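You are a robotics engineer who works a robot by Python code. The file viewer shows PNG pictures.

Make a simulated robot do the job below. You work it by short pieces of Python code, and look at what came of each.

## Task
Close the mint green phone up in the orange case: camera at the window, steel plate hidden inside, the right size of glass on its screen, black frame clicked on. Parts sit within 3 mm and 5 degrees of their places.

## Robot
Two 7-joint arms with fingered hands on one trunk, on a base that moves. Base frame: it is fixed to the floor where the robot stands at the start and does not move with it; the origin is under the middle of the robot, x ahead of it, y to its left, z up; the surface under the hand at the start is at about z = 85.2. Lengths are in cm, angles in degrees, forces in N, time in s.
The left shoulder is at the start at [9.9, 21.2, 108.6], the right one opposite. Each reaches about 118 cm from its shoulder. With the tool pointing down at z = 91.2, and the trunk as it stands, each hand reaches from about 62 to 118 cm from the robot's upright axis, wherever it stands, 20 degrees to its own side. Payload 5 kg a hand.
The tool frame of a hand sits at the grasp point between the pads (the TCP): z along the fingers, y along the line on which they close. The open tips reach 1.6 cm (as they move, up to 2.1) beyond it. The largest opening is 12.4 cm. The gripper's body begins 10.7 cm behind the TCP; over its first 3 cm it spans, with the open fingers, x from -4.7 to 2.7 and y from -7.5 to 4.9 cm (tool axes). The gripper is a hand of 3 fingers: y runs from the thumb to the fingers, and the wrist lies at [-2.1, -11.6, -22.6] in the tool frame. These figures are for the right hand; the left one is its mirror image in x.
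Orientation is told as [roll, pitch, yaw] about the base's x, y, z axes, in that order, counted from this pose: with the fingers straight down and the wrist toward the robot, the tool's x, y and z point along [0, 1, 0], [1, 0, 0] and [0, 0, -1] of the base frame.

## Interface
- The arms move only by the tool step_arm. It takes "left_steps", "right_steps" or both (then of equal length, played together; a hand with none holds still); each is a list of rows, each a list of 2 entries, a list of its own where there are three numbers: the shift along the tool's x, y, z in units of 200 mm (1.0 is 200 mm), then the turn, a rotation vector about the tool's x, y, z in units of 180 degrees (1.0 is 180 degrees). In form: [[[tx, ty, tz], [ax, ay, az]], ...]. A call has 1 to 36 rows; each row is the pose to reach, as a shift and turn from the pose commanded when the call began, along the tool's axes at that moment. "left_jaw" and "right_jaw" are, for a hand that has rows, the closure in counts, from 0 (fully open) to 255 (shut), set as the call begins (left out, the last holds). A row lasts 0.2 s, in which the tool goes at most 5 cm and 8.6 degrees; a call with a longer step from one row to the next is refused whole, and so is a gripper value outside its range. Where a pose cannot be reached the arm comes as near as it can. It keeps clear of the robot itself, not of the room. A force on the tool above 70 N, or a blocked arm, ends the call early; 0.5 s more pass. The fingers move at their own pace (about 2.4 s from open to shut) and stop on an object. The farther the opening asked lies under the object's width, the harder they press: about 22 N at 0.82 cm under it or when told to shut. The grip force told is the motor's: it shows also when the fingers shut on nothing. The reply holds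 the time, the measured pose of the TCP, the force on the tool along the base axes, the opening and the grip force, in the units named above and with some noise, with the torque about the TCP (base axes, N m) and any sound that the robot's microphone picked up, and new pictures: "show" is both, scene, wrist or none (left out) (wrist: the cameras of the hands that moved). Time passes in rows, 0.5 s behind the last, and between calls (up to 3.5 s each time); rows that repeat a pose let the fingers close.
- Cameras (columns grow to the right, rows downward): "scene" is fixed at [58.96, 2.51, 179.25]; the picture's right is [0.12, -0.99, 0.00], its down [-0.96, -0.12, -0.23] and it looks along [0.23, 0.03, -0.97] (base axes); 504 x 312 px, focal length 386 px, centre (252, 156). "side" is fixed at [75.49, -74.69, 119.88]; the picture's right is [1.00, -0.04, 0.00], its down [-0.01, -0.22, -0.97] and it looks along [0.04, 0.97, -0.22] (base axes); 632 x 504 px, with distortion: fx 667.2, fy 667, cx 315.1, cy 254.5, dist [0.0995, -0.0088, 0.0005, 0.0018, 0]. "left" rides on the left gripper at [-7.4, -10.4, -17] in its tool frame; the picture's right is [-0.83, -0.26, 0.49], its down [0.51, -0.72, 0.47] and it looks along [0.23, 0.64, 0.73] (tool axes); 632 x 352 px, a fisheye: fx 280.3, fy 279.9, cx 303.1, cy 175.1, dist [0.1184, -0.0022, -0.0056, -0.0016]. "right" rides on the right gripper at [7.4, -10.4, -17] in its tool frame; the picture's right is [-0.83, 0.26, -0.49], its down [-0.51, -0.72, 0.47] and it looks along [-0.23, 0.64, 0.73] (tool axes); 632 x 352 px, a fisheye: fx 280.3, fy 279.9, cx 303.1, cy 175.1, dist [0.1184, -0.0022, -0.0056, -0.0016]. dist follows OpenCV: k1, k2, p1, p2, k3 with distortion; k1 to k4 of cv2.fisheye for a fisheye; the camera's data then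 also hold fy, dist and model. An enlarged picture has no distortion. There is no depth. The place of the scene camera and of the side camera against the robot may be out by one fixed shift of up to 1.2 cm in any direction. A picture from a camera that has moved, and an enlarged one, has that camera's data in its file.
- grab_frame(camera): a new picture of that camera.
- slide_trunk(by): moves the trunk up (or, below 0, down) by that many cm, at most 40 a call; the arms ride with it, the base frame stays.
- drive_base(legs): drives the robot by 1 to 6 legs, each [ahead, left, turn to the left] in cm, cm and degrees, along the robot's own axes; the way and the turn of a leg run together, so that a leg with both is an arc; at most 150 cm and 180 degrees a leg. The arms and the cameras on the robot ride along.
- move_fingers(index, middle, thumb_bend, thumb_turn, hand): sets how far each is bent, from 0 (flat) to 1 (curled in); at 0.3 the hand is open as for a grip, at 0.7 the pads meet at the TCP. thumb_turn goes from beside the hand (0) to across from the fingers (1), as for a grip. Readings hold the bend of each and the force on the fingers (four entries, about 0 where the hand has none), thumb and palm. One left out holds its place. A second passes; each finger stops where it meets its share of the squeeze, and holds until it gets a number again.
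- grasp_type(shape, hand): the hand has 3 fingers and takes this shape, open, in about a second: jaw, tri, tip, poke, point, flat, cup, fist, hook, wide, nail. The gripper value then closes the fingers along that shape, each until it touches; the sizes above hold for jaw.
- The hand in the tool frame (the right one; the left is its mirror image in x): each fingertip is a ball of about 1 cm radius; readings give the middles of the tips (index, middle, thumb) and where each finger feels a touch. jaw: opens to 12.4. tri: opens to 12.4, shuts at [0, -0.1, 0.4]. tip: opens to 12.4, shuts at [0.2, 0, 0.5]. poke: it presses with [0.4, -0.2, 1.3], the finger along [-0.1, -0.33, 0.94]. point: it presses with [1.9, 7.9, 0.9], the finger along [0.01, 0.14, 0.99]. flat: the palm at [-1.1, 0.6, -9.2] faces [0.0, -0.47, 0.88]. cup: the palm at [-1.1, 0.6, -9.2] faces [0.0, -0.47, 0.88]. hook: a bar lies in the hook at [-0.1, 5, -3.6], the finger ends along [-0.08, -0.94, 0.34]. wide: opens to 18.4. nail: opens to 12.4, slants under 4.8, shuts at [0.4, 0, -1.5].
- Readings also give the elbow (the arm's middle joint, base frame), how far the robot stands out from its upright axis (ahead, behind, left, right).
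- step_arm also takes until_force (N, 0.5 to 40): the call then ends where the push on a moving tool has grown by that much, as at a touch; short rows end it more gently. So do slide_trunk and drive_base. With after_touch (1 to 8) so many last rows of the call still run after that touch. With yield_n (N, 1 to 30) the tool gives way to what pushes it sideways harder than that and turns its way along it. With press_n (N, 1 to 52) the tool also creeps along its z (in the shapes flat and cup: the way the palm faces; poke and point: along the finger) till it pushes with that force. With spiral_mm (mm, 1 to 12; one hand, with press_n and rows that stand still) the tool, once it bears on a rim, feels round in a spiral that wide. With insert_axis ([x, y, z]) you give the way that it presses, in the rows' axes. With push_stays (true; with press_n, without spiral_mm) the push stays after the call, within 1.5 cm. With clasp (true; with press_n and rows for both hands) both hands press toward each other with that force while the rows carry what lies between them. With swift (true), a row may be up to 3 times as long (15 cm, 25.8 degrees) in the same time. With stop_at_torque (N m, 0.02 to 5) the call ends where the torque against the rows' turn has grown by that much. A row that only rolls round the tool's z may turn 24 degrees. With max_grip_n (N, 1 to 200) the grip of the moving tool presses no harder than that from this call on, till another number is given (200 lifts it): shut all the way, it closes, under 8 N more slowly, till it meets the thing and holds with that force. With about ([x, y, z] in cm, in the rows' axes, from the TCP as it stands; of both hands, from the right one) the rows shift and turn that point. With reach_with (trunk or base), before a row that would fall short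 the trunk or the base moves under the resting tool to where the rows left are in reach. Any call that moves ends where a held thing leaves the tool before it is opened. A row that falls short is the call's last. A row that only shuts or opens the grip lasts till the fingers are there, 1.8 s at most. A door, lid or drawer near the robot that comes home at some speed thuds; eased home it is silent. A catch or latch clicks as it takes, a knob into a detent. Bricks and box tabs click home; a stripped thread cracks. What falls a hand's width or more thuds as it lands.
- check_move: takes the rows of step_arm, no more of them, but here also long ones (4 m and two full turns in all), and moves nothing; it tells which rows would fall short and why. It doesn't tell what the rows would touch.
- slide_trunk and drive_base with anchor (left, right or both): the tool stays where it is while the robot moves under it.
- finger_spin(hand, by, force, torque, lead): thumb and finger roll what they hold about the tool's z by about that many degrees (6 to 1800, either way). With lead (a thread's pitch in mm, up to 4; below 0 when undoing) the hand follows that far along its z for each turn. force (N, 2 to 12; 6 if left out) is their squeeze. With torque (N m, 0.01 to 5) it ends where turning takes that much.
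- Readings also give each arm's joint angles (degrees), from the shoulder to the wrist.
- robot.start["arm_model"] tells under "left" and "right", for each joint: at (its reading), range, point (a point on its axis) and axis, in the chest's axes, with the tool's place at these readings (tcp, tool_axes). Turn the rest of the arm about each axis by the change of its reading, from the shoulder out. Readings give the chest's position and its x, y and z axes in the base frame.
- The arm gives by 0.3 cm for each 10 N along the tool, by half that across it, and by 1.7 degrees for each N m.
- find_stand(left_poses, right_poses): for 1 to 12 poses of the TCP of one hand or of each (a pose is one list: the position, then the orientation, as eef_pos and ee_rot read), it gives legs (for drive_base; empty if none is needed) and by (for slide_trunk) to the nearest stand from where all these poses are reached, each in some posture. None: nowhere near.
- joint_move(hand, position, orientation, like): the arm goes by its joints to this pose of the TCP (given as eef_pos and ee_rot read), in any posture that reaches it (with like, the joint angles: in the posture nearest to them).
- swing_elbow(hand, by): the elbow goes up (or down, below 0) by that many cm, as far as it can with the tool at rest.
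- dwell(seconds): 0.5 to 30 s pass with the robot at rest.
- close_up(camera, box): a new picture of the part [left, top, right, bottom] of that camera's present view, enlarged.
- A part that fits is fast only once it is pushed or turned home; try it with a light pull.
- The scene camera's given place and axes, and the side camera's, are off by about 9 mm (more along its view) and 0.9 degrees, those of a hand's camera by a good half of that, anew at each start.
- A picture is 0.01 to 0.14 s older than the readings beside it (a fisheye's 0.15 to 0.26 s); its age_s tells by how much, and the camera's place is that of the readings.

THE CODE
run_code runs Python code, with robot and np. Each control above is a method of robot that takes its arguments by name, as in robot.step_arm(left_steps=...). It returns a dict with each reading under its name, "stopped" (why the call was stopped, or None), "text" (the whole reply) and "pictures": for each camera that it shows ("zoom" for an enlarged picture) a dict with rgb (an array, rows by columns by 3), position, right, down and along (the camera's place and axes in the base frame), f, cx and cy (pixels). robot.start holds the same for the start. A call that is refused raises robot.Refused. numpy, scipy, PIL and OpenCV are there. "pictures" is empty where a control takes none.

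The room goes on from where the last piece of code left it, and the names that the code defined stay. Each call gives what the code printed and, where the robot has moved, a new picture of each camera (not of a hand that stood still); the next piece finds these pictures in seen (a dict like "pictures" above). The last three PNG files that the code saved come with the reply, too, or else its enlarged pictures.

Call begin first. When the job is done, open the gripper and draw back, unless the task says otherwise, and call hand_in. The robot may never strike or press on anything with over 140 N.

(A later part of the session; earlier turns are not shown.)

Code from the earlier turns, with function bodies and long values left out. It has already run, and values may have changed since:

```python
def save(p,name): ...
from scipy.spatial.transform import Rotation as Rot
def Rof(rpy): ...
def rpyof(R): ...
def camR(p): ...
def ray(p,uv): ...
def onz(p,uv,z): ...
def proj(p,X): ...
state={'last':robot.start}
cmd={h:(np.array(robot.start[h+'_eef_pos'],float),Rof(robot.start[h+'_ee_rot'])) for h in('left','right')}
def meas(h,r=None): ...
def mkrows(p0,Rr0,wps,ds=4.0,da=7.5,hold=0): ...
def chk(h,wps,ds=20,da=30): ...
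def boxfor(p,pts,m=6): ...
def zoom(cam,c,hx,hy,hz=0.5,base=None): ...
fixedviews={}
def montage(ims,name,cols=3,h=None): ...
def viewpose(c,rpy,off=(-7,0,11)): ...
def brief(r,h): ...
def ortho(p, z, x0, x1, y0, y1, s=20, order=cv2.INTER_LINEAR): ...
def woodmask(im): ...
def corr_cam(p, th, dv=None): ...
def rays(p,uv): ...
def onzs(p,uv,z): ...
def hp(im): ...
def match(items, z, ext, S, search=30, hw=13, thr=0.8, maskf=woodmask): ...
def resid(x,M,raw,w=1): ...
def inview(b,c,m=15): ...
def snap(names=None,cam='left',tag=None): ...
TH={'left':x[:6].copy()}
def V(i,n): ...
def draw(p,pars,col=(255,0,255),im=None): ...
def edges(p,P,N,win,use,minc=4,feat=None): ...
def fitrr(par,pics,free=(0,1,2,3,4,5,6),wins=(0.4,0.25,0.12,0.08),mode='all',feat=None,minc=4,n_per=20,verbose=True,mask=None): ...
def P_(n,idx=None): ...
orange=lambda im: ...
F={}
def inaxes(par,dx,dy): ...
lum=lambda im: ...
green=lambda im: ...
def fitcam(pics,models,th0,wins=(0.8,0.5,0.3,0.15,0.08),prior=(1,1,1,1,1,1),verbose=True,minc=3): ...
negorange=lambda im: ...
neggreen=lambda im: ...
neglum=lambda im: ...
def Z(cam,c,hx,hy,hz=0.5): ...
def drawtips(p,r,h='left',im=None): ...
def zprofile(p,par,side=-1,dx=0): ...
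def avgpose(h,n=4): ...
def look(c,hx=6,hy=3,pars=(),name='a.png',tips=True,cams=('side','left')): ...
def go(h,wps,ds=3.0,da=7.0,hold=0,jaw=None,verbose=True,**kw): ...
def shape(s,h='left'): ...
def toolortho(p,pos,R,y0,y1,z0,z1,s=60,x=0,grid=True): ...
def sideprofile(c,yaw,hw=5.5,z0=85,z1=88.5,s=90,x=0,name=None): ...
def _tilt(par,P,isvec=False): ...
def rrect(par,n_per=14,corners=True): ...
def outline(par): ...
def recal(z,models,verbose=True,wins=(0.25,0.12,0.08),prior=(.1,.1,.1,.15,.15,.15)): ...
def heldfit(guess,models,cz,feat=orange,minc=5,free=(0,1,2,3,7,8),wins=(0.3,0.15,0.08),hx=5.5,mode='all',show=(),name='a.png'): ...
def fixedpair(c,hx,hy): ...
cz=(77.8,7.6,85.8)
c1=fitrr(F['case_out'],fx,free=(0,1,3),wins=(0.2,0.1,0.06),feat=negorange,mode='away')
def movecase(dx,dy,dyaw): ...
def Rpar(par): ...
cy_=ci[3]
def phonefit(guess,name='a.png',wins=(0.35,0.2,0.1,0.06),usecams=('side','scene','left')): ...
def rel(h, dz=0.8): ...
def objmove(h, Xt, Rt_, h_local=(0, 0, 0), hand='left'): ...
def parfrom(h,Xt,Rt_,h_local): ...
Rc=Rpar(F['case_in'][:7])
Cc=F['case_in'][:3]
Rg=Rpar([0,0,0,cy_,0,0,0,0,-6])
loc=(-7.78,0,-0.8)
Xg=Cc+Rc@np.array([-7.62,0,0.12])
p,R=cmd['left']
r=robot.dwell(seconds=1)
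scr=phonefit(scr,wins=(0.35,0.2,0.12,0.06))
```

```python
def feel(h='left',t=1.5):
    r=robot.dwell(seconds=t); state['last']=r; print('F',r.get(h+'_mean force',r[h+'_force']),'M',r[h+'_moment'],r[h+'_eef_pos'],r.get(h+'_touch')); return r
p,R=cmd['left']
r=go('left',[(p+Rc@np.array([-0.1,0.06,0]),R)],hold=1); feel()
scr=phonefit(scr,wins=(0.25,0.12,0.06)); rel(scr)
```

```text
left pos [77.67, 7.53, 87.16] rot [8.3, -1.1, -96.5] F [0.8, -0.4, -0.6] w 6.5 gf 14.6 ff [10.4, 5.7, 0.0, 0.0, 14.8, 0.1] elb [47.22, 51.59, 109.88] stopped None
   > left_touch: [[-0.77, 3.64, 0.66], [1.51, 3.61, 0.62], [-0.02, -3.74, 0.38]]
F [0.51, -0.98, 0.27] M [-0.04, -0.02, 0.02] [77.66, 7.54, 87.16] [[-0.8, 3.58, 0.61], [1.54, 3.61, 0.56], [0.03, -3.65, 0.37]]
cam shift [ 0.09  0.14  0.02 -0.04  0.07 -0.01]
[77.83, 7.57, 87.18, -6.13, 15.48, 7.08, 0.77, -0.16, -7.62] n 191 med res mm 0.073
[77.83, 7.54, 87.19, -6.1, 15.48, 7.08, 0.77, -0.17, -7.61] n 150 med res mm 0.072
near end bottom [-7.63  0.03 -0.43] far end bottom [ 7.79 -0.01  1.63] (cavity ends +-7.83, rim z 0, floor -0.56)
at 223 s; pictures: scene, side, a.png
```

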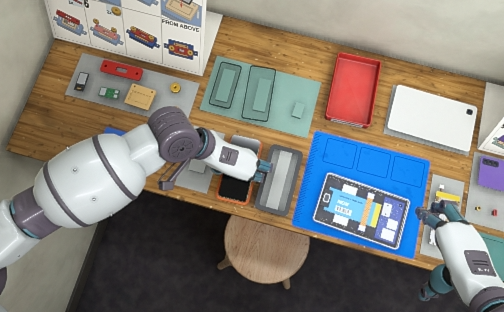

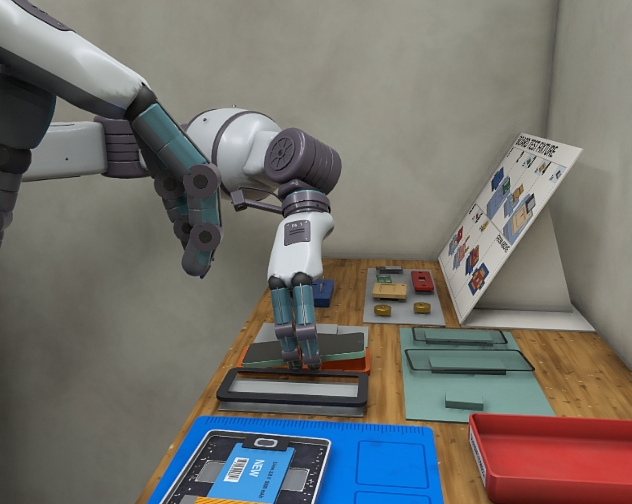

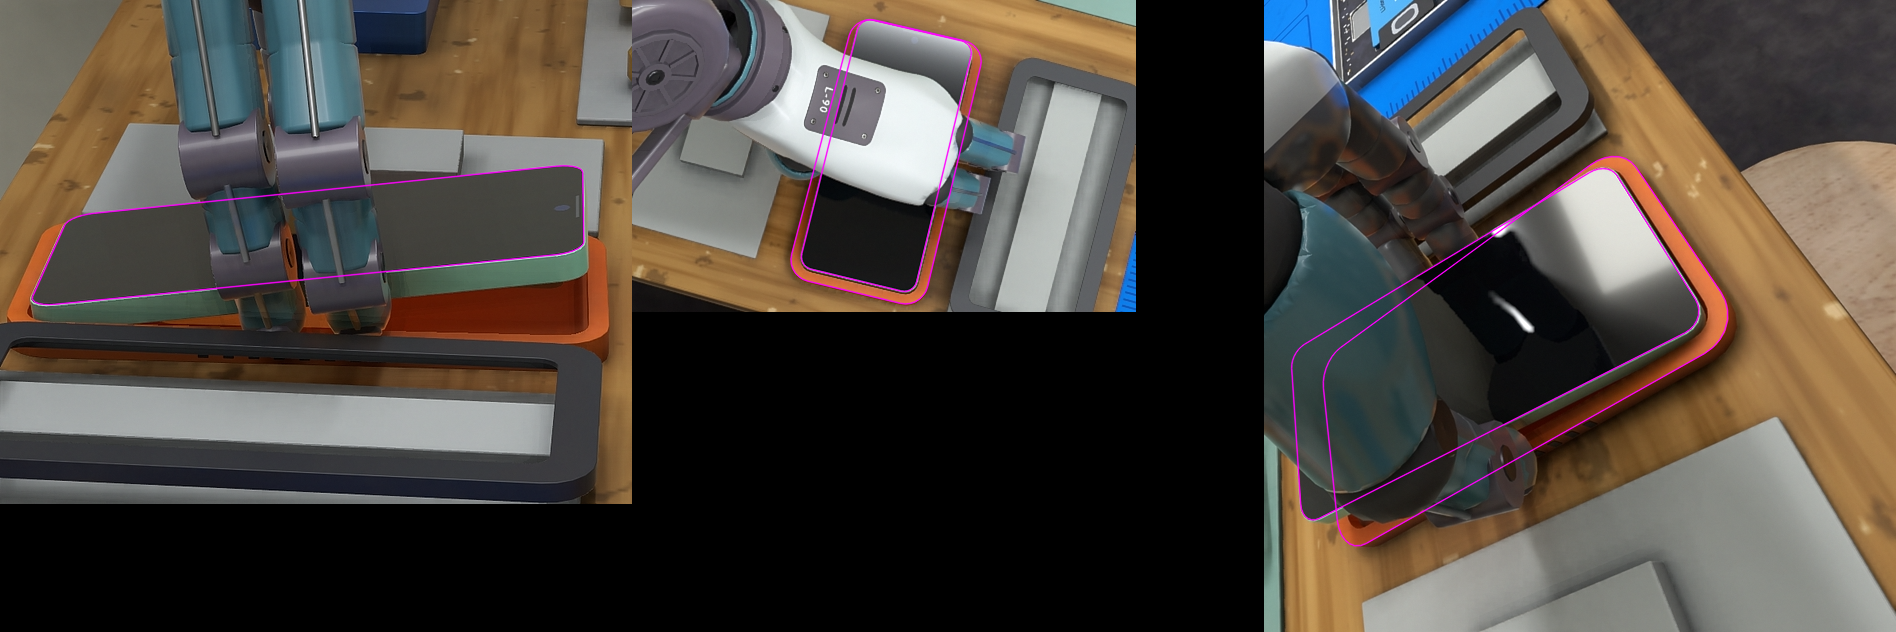

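```python
p,R=cmd['left']
r=go('left',[(p+[0,0,0.13],R)],hold=1); feel()
r=go('left',[(cmd['left'][0]+Rc@np.array([-0.2,0,0]),R)],ds=0.07,hold=1); feel()
scr=phonefit(scr+np.array([-0.15,0,0.1,0,0,0,0,0,0]),wins=(0.3,0.2,0.12,0.06)); rel(scr)
def casenow():
    fx=[Z('scene',cz,9.5,6),Z('side',cz,9.5,4)]
    c=fitrr(F['case_out'],fx,free=(0,1,3),wins=(0.2,0.1,0.06),feat=negorange,mode='away'); return c
c2=casenow(); print(c2-c1)
```

```text
left pos [77.63, 7.51, 87.13] rot [8.1, -1.1, -96.4] F [0.0, -0.6, -1.6] w 6.53 gf 14.9 ff [9.2, 5.7, 0.0, 0.1, 14.5, 0.0] elb [47.13, 51.11, 109.98] stopped None
   > left_touch: [[-0.86, 3.63, 0.48], [1.51, 3.47, 0.57], [-0.02, -3.63, 0.36]]
F [-0.02, -0.18, -1.3] M [-0.01, 0.02, -0.01] [77.64, 7.49, 87.14] [[-0.81, 3.62, 0.5], [1.44, 3.57, 0.48], [-0.05, -3.75, 0.46]]
left pos [77.38, 7.55, 87.26] rot [8.1, -1.1, -96.4] F [1.8, 0.4, -0.6] w 6.53 gf 15.1 ff [9.7, 5.5, 0.1, 0.0, 14.8, 0.0] elb [47.11, 51.55, 110.12] stopped None
   > left_touch: [[-0.79, 3.68, 0.49], [1.54, 3.48, 0.5], [0.06, -3.69, 0.42]]
F [0.77, -0.06, -0.98] M [0.0, -0.05, -0.02] [77.38, 7.56, 87.26] [[-0.75, 3.66, 0.44], [1.48, 3.49, 0.51], [0.08, -3.72, 0.43]]
cam shift [-0.05  0.18 -0.08  0.05 -0.01  0.04]
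[77.55, 7.63, 87.24, -5.89, 15.48, 7.08, 0.77, -0.22, -7.43] n 198 med res mm 0.113
[77.55, 7.6, 87.25, -5.8, 15.48, 7.08, 0.77, -0.25, -7.4] n 153 med res mm 0.089
near end bottom [-7.92  0.02 -0.34] far end bottom [7.51 0.05 1.67] (cavity ends +-7.83, rim z 0, floor -0.56)
[77.7, 7.59, 85.8, -5.86, 16.78, 8.39, 1.35] n 54 med res mm 0.06
[-0.15  0.04  0.    0.05  0.    0.    0.  ]
at 227 s; pictures: scene, side, a.png
```

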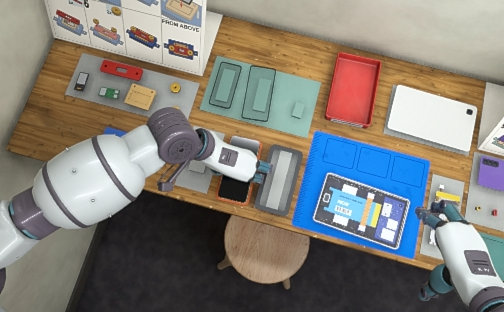

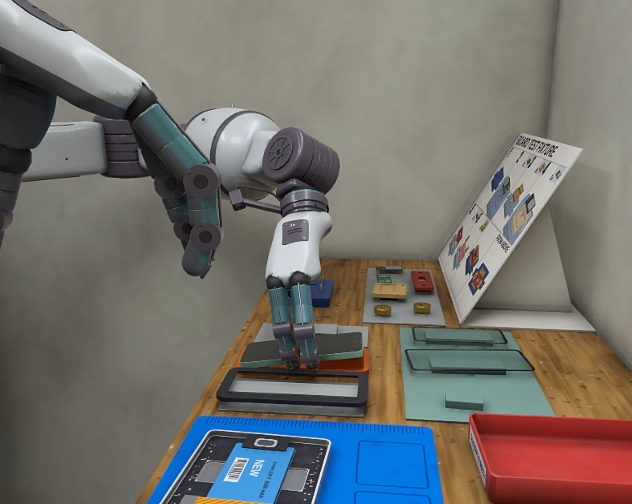

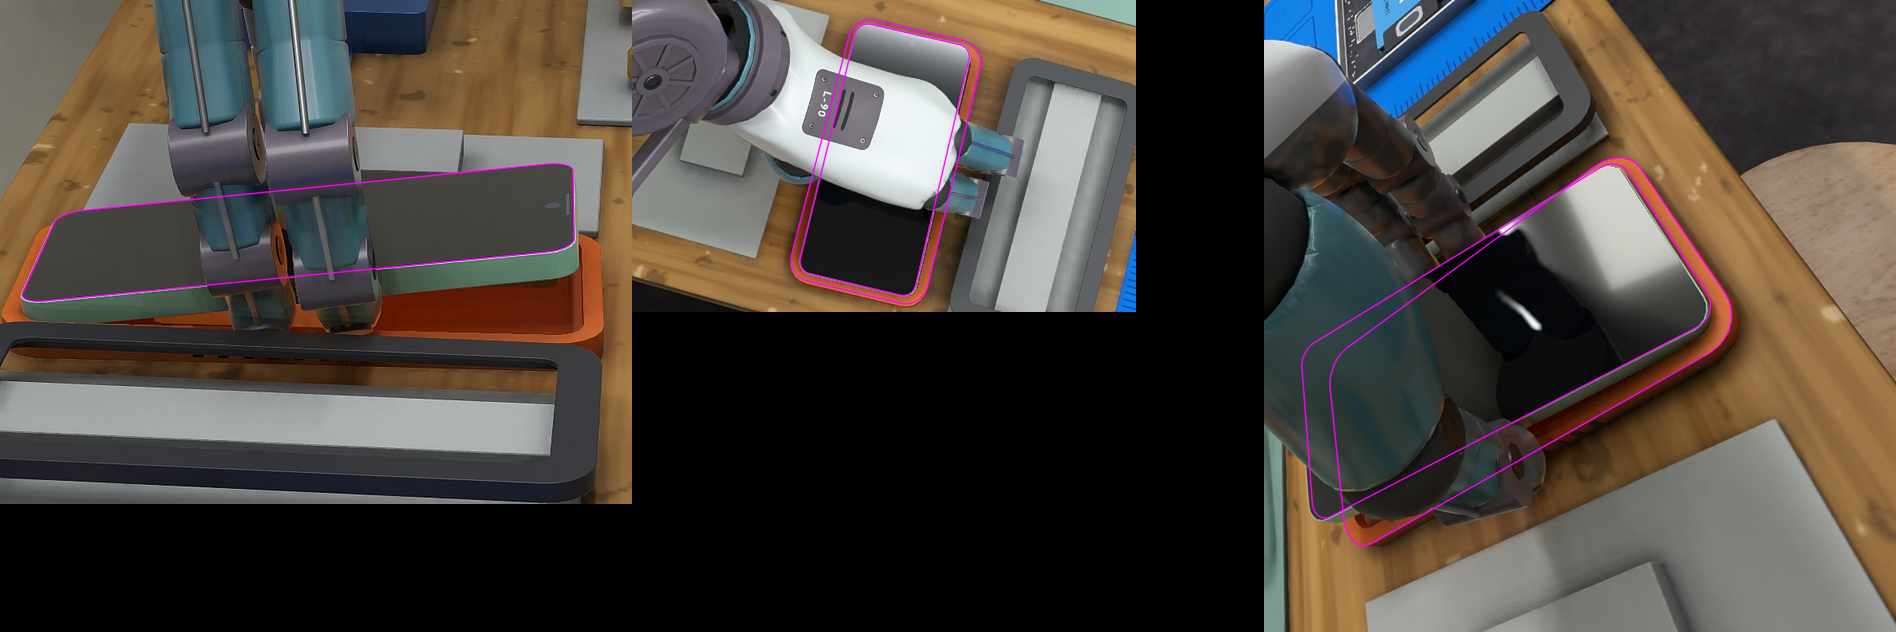

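```python
movecase(*(c2-c1)[[0,1,3]]); c1=c2.copy()
p,R=cmd['left']
r=go('left',[(p+[0,0,-0.1],R)],hold=1)
r=go('left',[cmd['left']],hold=6,jaw=90); print(r['text'][-300:])
g=np.array([*F['case_in'][:2],86.04,F['case_in'][3],15.48,7.08,0.77,0,0])
scr=phonefit(g,wins=(0.3,0.2,0.12,0.06)); rel(scr); c2=casenow()
```

```text
left pos [77.39, 7.56, 87.24] rot [8.1, -1.1, -96.4] F [0.1, -1.2, -0.5] w 6.53 gf 14.5 ff [10.1, 5.3, 0.0, 0.0, 14.7, 0.0] elb [47.11, 51.55, 110.12] stopped None
   > left_touch: [[-0.76, 3.6, 0.55], [1.5, 3.49, 0.55], [-0.02, -3.69, 0.39]]
left pos [77.48, 7.59, 87.14] rot [8.4, -1.0, -96.4] F [0.22, 0.1, 0.33] w 7.98 gf 0.1 ff [0.1, 0.1, 0.0, 0.1, 0.0, 0.0] elb [47.24, 51.45, 110.15] stopped None
]
left joints allow a turn about the tool's z of: [140.0, -200.0]
trunk travel left (down, up): [-27.0, 29.4]
robot x, y, heading: [-0.11, 0.13, -0.2]
stands out: [84.2, 29.8, 59.8, 70.6]
chest position: [8.26, -0.03, 109.46]
chest axes: [[0.806, 0.0, -0.5918], [0.0, 1.0, 0.0], [0.5918, 0.0, 0.806]]
cam shift [ 0.05  0.11 -0.05  0.16 -0.05  0.07]
[77.68, 7.6, 86.05, -5.86, 15.48, 7.08, 0.77, 0.11, -0.03] n 232 med res mm 0.119
[77.68, 7.6, 86.05, -5.76, 15.48, 7.08, 0.77, 0.14, 0.01] n 172 med res mm 0.127
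near end bottom [-7.81 -0.   -0.54] far end bottom [ 7.75  0.01 -0.53] (cavity ends +-7.83, rim z 0, floor -0.56)
[77.7, 7.59, 85.8, -5.84, 16.78, 8.39, 1.35] n 57 med res mm 0.021
at 230 s; pictures: scene, left, side, a.png
```

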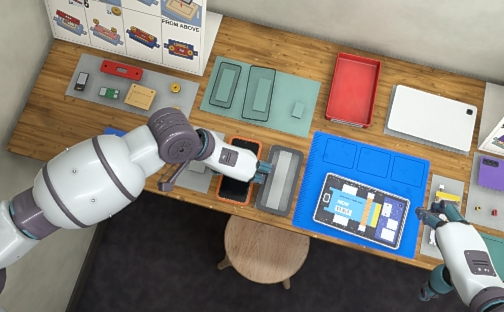

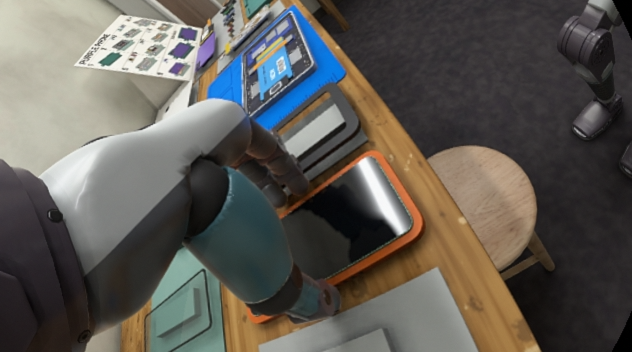

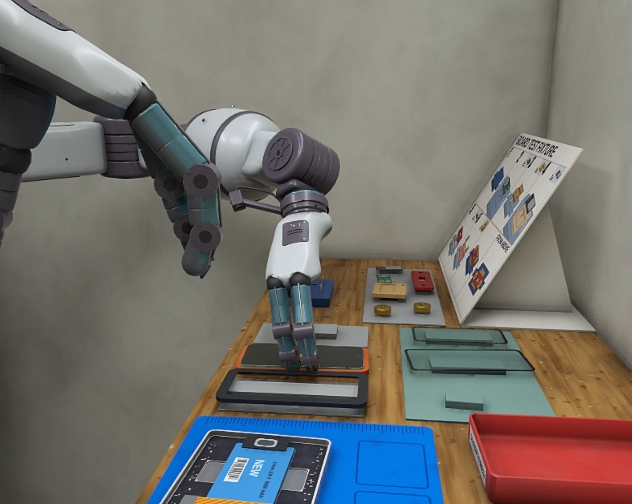

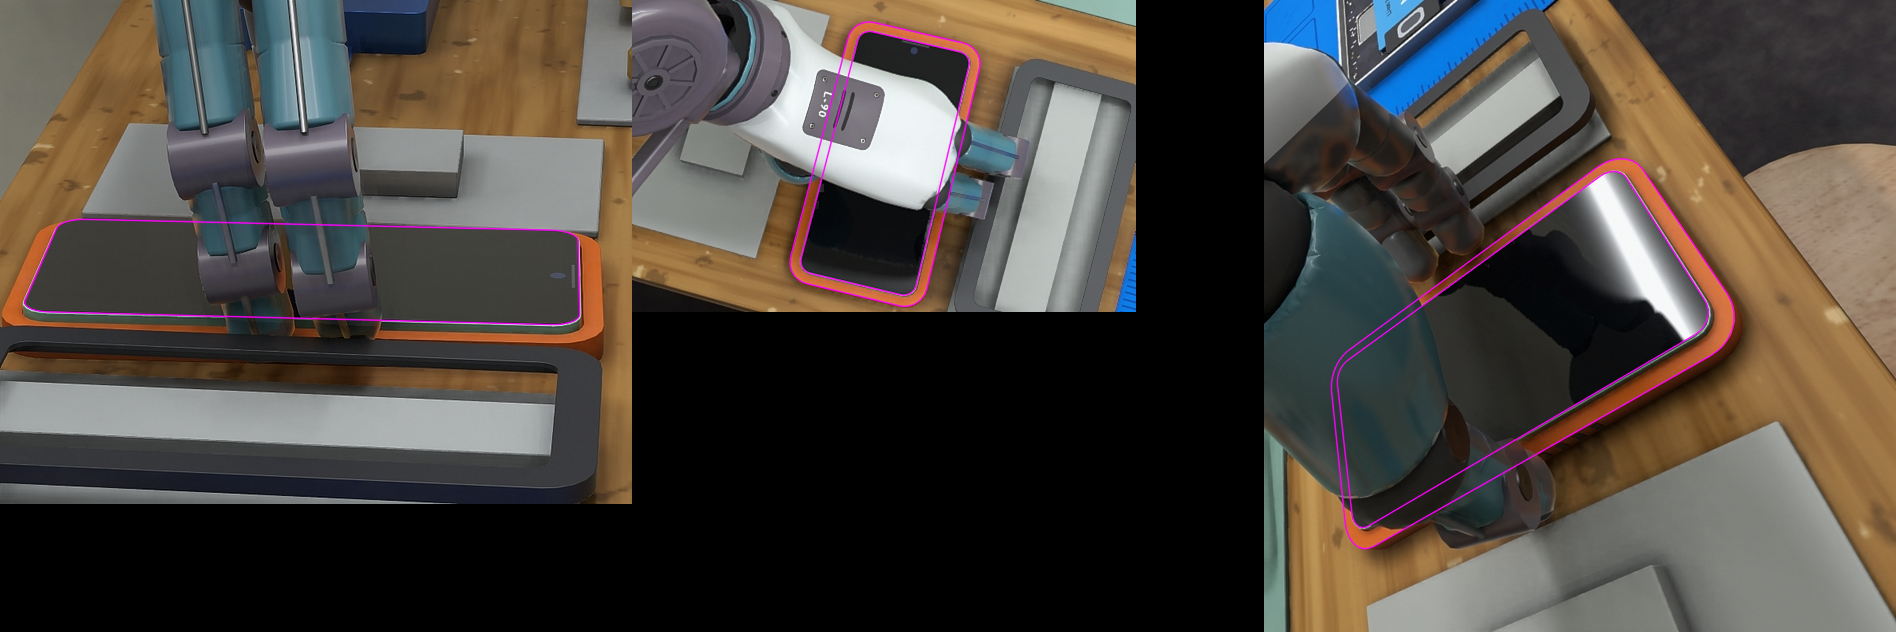

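```python
movecase(*(c2-c1)[[0,1,3]]); c1=c2.copy()
p,R=cmd['left']
r=go('left',[(p+[0,0.1,3],R)],ds=0.4)
r=go('left',[([80,14,98],[0,0,-92])],ds=2,da=3,hold=1)
r=shape('nail')
r=go('left',[([80,20,100],[0,0,-92])],ds=2,hold=6,jaw=128,max_grip_n=4)
def pair(c,hx=9.5,hy=5): return [Z('scene',c,hx,hy),Z('side',c,hx,min(hy,4))]
fp=pair((76.4,-2.6,86.6))
fr=fitrr(F['frame_out'],fp,free=(0,1,3),wins=(0.4,0.2,0.1,0.06),feat=lum,mode='away')
fri=fitrr([*fr[:4],*F['frame_in'][4:]],fp,free=(0,1,2,3),wins=(0.2,0.1,0.06),feat=neglum,mode='facing')
gp=pair((98.4,5.3,86.2),8.5,4.5)
gb=fitrr(F['gb'],gp,free=(0,1,3),wins=(0.15,0.1,0.06),feat=lum,mode='all')
gsp=[corr_cam(fixedviews[c,'gs'],TH[c]) for c in('scene','side')]
gs=fitrr([99.5,14.2,86.23,-6.9,12.6,5.79,0.7],gsp,free=(0,1,3,4,5),wins=(0.4,0.2,0.1,0.06),feat=lum,mode='all')
cp=pair(cz)
sc=fitrr(scr,cp,free=(0,1,2,3,7,8),wins=(0.1,0.06),feat=lum,minc=8,n_per=30)
montage([draw(fp[0],[fr,fri]),draw(gp[0],[gb,gs]),cp[0],draw(fp[1],[fr,fri]),draw(gp[1],[gb,gs]),cp[1]],'a.png')
```

```text
left pos [77.59, 7.54, 90.22] rot [8.3, -1.1, -96.4] F [0.0, -0.3, 0.1] w 7.98 gf 0.1 ff [0.0, 0.0, 0.0, 0.0, 0.0, 0.0] elb [47.21, 51.42, 111.52] stopped None
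left pos [80.03, 14.01, 97.82] rot [-0.1, -0.2, -92.2] F [-0.5, 0.0, -0.2] w 7.99 gf 0.1 ff [0.1, 0.0, 0.0, 0.0, 0.0, 0.0] elb [46.93, 51.04, 114.05] stopped None
left pos [80.03, 20.21, 99.8] rot [-0.1, -0.1, -92.2] F [0.12, -0.06, 0.08] w 6.16 gf 0.0 ff [0.0, 0.0, 0.0, 0.0, 0.0, 0.1] elb [45.12, 53.49, 114.84] stopped None
[76.4, -2.74, 86.66, -7.92, 16.78, 8.37, 1.33] n 87 med res mm 0.083
[76.43, -2.71, 86.64, -7.92, 14.42, 6.28, 0.53] n 37 med res mm 0.095
[98.36, 5.27, 86.23, -1.81, 15.16, 6.89, 0.73] n 152 med res mm 0.14
[99.48, 14.2, 86.23, -6.97, 12.59, 5.76, 0.7] n 148 med res mm 0.086
[77.67, 7.62, 86.05, -5.87, 15.48, 7.08, 0.77, 0.13, -0.03] n 185 med res mm 0.089
at 237 s; pictures: scene, left, side, a.png
```

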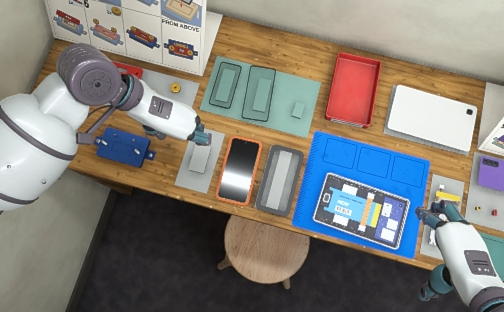

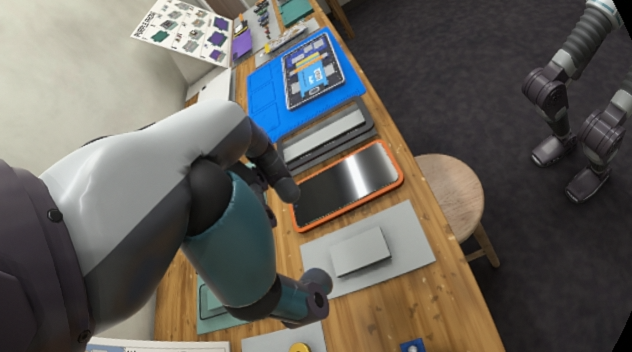

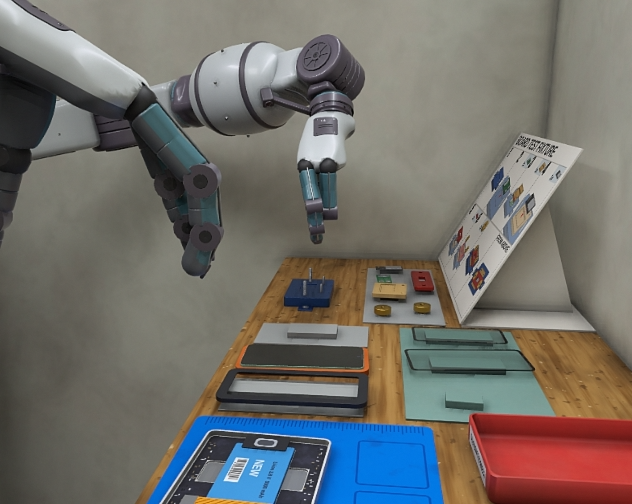

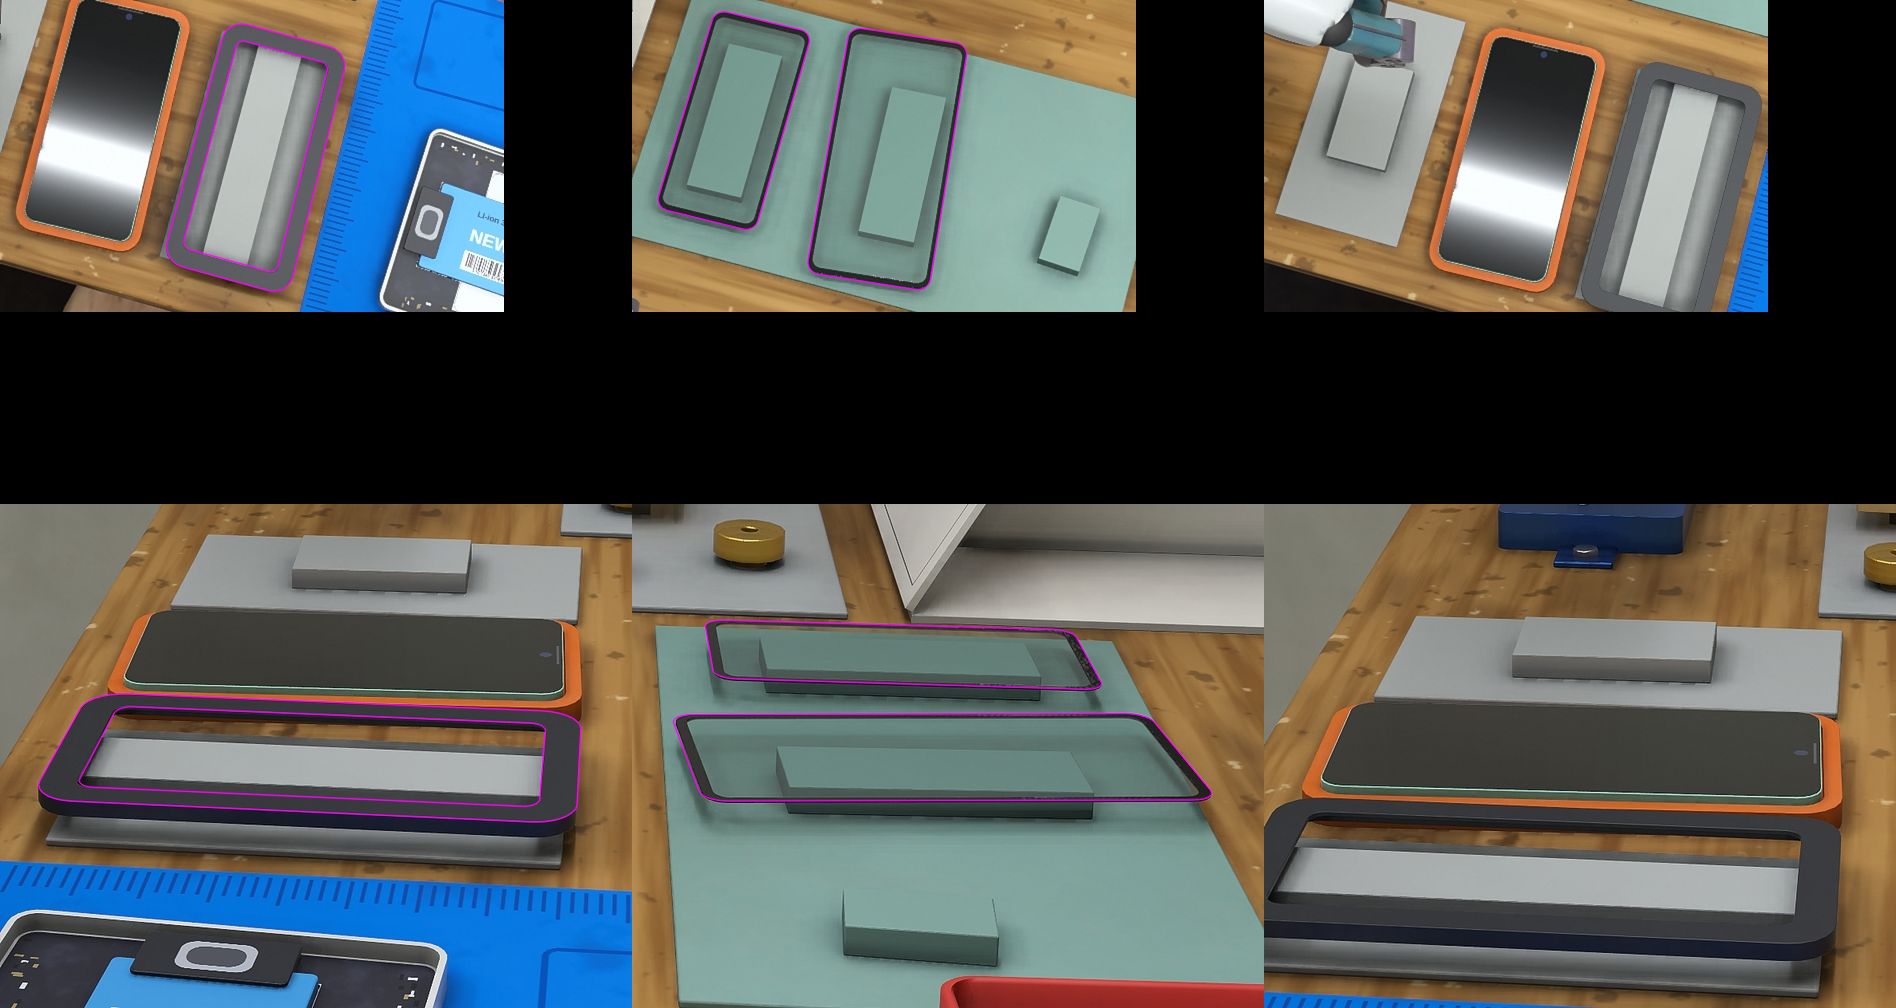

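```python
gb=np.array([98.37,5.27,86.23,-1.87,15.16,6.89,0.73])
gx,gy=inaxes(gb,0.17,0.0); rp=[0,0,gb[3]-90]
t=chk('left',[([88,6,97],rp),([gx,gy,92],rp),([gx,gy,86],rp)])['text'].split('\n')[0]; print(t)
assert t.startswith('every')
r=go('left',[([88,6,97],rp),([gx,gy,92],rp)],ds=2)
r=go('left',[([gx,gy,88.0],rp)],ds=0.8,hold=3); print(r['left_fingertips'])
zl=Z('left',(97,5.3,86.6),6,5); zl=recal(zl,[(gb,'all',lum),(F['gb_in'],'all',neglum),(gs,'all',lum)])
zs=Z('side',(gx,gy,87),8,3,1.5); zc=Z('scene',(gx,gy,87),8,6)
montage([drawtips(z,r,im=draw(z,[gb])) for z in(zs,zl,zc)],'a.png')
```

```text
every row is in reach
left pos [98.48, 5.33, 91.73] rot [-0.1, 0.1, -91.8] F [0.4, -0.6, -0.4] w 6.16 gf 0.0 ff [0.1, 0.0, 0.0, 0.1, 0.0, 0.0] elb [57.92, 25.53, 111.4] stopped None
left pos [98.65, 5.39, 87.87] rot [0.1, 0.3, -91.8] F [0.06, -0.04, 0.13] w 6.16 gf 0.0 ff [0.0, 0.0, 0.0, 0.0, 0.0, 0.0] elb [57.62, 26.27, 109.11] stopped None
[[-0.05, 4.07, -0.45], [1.31, -0.42, -5.6], [-0.17, -4.2, -0.45]]
cam shift [-0.01 -0.   -0.08 -0.   -0.02 -0.06]
at 242 s; pictures: scene, left, side, a.png
```

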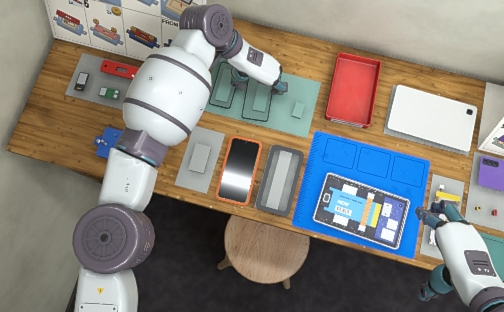

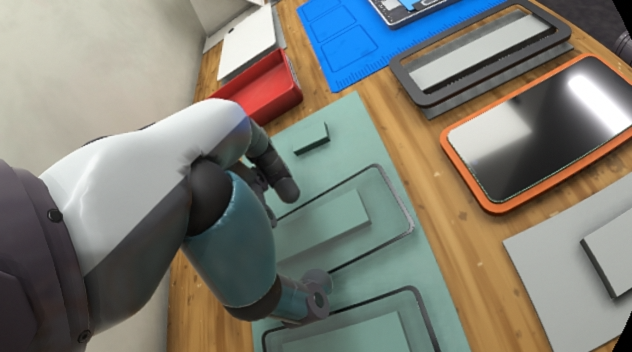

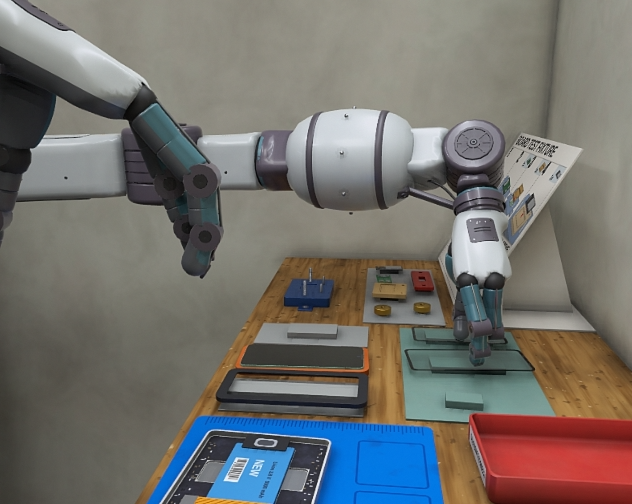

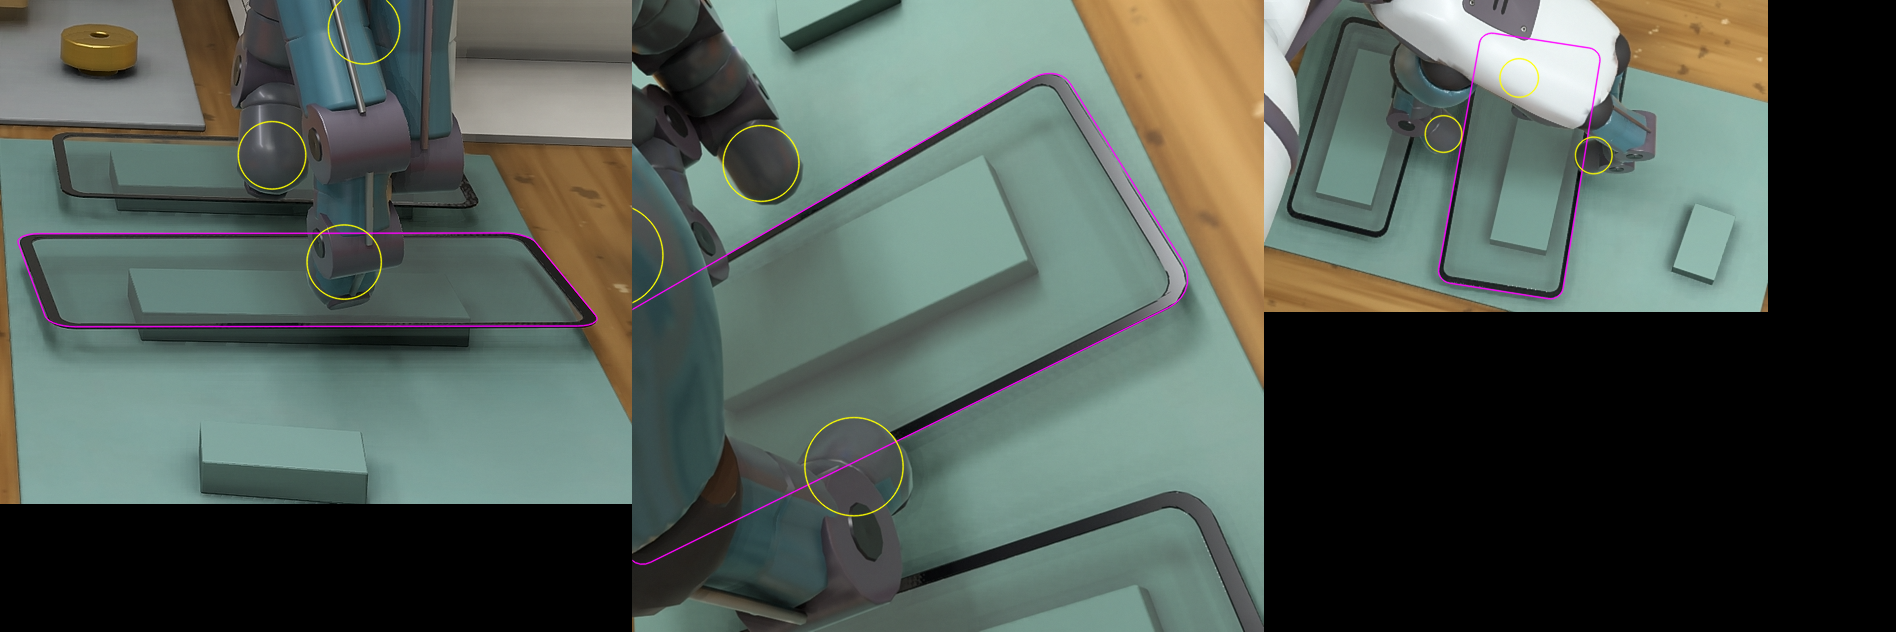

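```python
gx-=0.1; gy-=0.12
r=go('left',[([gx,gy,86.65],rp)],ds=0.2,hold=2)
r=go('left',[cmd['left']],hold=4,jaw=136); print(r['left_fingertips'])
r=go('left',[([gx,gy,86.15],rp)],ds=0.05,until_force=1.8); print(cmd['left'][0],r['left_fingertips']); feel()
def glook(name='a.png',par=None):
    par=gb if par is None else par
    zl=Z('left',(par[0]-1,par[1],par[2]),4,5); zs=Z('side',(par[0],par[1],par[2]+0.3),8,3,1.2); zc=Z('scene',par[:3],8,5)
    montage([draw(zs,[par]),zl,draw(zc,[par])],name); return zs,zl,zc
_=glook()
```

```text
left pos [98.41, 5.31, 86.58] rot [0.1, 0.2, -91.8] F [0.09, -0.04, 1.91] w 6.16 gf 0.1 ff [1.4, 0.1, 0.0, 0.1, 0.3, 0.0] elb [57.6, 26.97, 108.2] stopped None
   > left_touch: [[-0.12, 3.52, 0.29], -, [-0.1, -3.38, 0.1]]
left pos [98.4, 5.27, 86.63] rot [0.1, 0.2, -91.8] F [0.17, -0.57, 2.39] w 6.15 gf 4.4 ff [3.2, 0.0, 0.0, 0.0, 2.1, 0.1] elb [57.75, 26.83, 108.58] stopped None
   > left_touch: [[-0.06, 3.44, 0.36], -, [-0.07, -3.39, 0.36]]
[[-0.18, 3.88, -0.41], [1.24, -0.43, -6.56], [0.01, -3.97, -0.48]]
left pos [98.31, 5.35, 86.6] rot [0.1, 0.2, -91.8] F [0.7, 0.2, 2.3] w 6.13 gf 4.3 ff [1.4, 0.0, 0.1, 0.0, 1.8, 0.0] elb [57.75, 26.83, 108.58] stopped stopped in row 4 (left hand): the force on the tool changed by as much as was asked; the commanded pose now lies on the row's line, as far along as the tool got
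   > left_touch: [[-0.06, 3.37, 0.34], -, [-0.12, -3.5, 0.42]]
[98.44  5.14 86.6 ] [[-0.12, 3.72, -0.39], [1.24, -0.43, -6.56], [-0.12, -3.79, -0.54]]
F [0.05, 0.08, 2.95] M [0.0, 0.01, 0.0] [98.31, 5.35, 86.6] [[-0.15, 3.39, 0.42], None, [-0.13, -3.5, 0.4]]
at 248 s; pictures: scene, left, side, a.png
```

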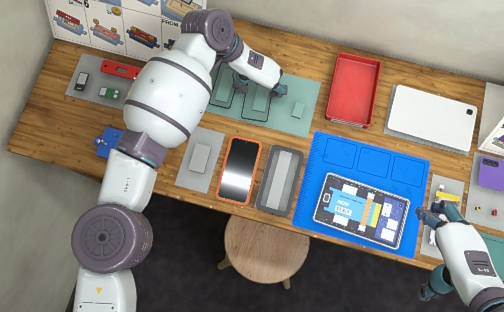

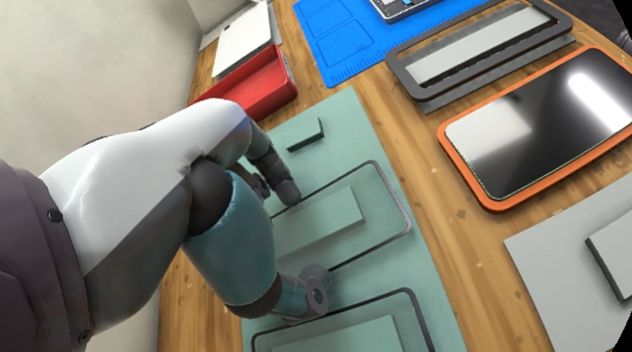

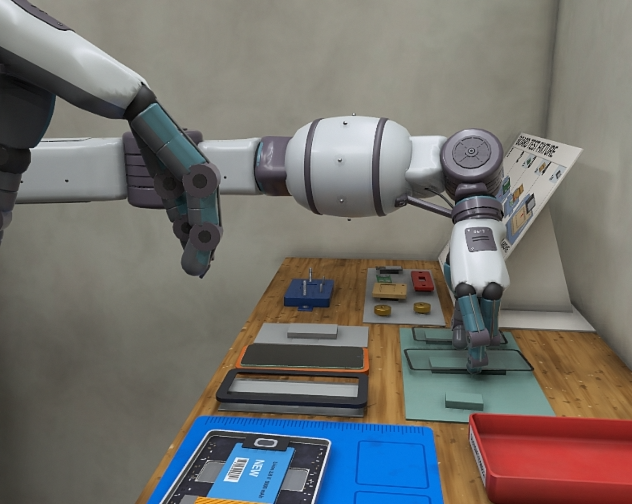

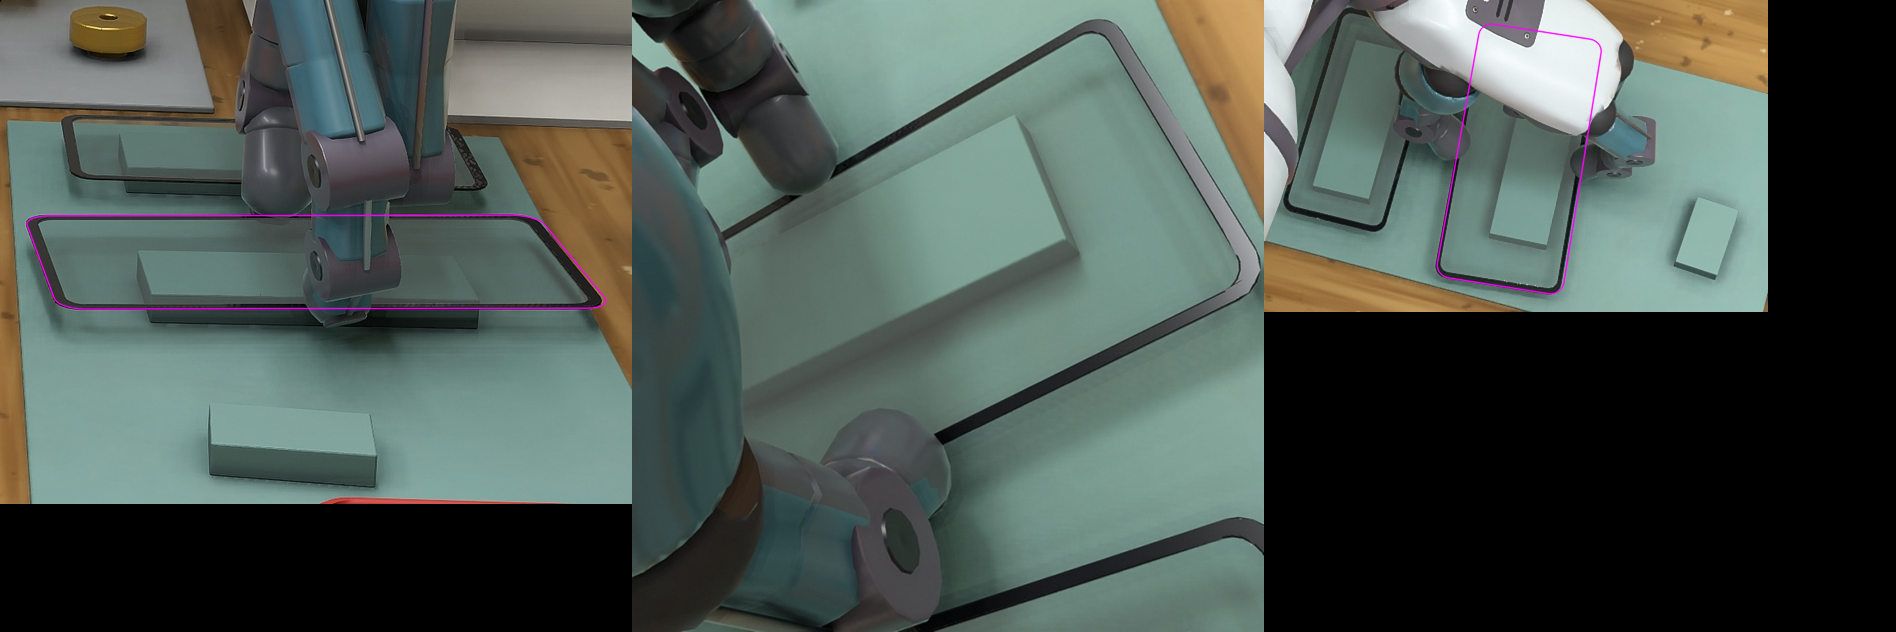

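```python
r=go('left',[([gx,gy,87.0],rp)],ds=0.2,hold=4,jaw=124); print(r['left_fingertips'])
r=go('left',[cmd['left']],hold=3,jaw=131); print(r['left_fingertips'])
r=go('left',[([gx,gy,86.8],rp)],ds=0.1,hold=1)
r=go('left',[cmd['left']],hold=4,jaw=138); print(r['left_fingertips'])
zs,zl,zc=glook()
g2=fitrr(gb,[zs,zc],free=(0,1,3),wins=(0.25,0.1,0.06),feat=lum,mode='all')
```

```text
left pos [98.49, 5.24, 86.86] rot [0.1, 0.3, -91.8] F [0.22, -0.06, 0.23] w 6.35 gf 0.1 ff [0.1, 0.1, 0.0, 0.0, 0.0, 0.0] elb [57.66, 27.08, 108.56] stopped None
[[-0.04, 4.09, -0.2], [1.32, -0.37, -5.72], [0.01, -4.32, -0.24]]
left pos [98.49, 5.23, 86.87] rot [0.1, 0.3, -91.8] F [0.02, -0.27, 0.19] w 6.26 gf 3.8 ff [0.1, 0.0, 0.1, 0.1, 0.2, 0.0] elb [57.66, 27.08, 108.56] stopped None
[[-0.14, 3.74, -0.22], [1.26, -0.41, -6.57], [-0.03, -3.85, -0.42]]
   (cmd reset to measured)
left pos [98.49, 5.24, 86.82] rot [0.1, 0.3, -91.8] F [0.6, -0.3, -0.1] w 6.16 gf 3.7 ff [0.0, 0.1, 0.0, 0.1, 0.0, 0.0] elb [57.66, 27.08, 108.56] stopped stopped in row 2 (left hand): the held thing left the tool; the commanded pose is now the measured one
   > stopped in row 2 (left hand): the held thing left the tool; the commanded pose is now the measured one
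left pos [98.48, 5.23, 86.83] rot [0.1, 0.3, -91.8] F [-0.22, 0.02, -0.18] w 5.71 gf 0.1 ff [0.0, 0.0, 0.0, 0.0, 0.0, 0.0] elb [57.66, 27.08, 108.56] stopped None
[[-0.22, 3.69, -0.77], [1.39, -0.44, -5.7], [-0.12, -3.93, -0.89]]
[98.32, 5.29, 86.23, -2.42, 15.16, 6.89, 0.73] n 115 med res mm 0.19
at 253 s; pictures: scene, left, side, a.png
```

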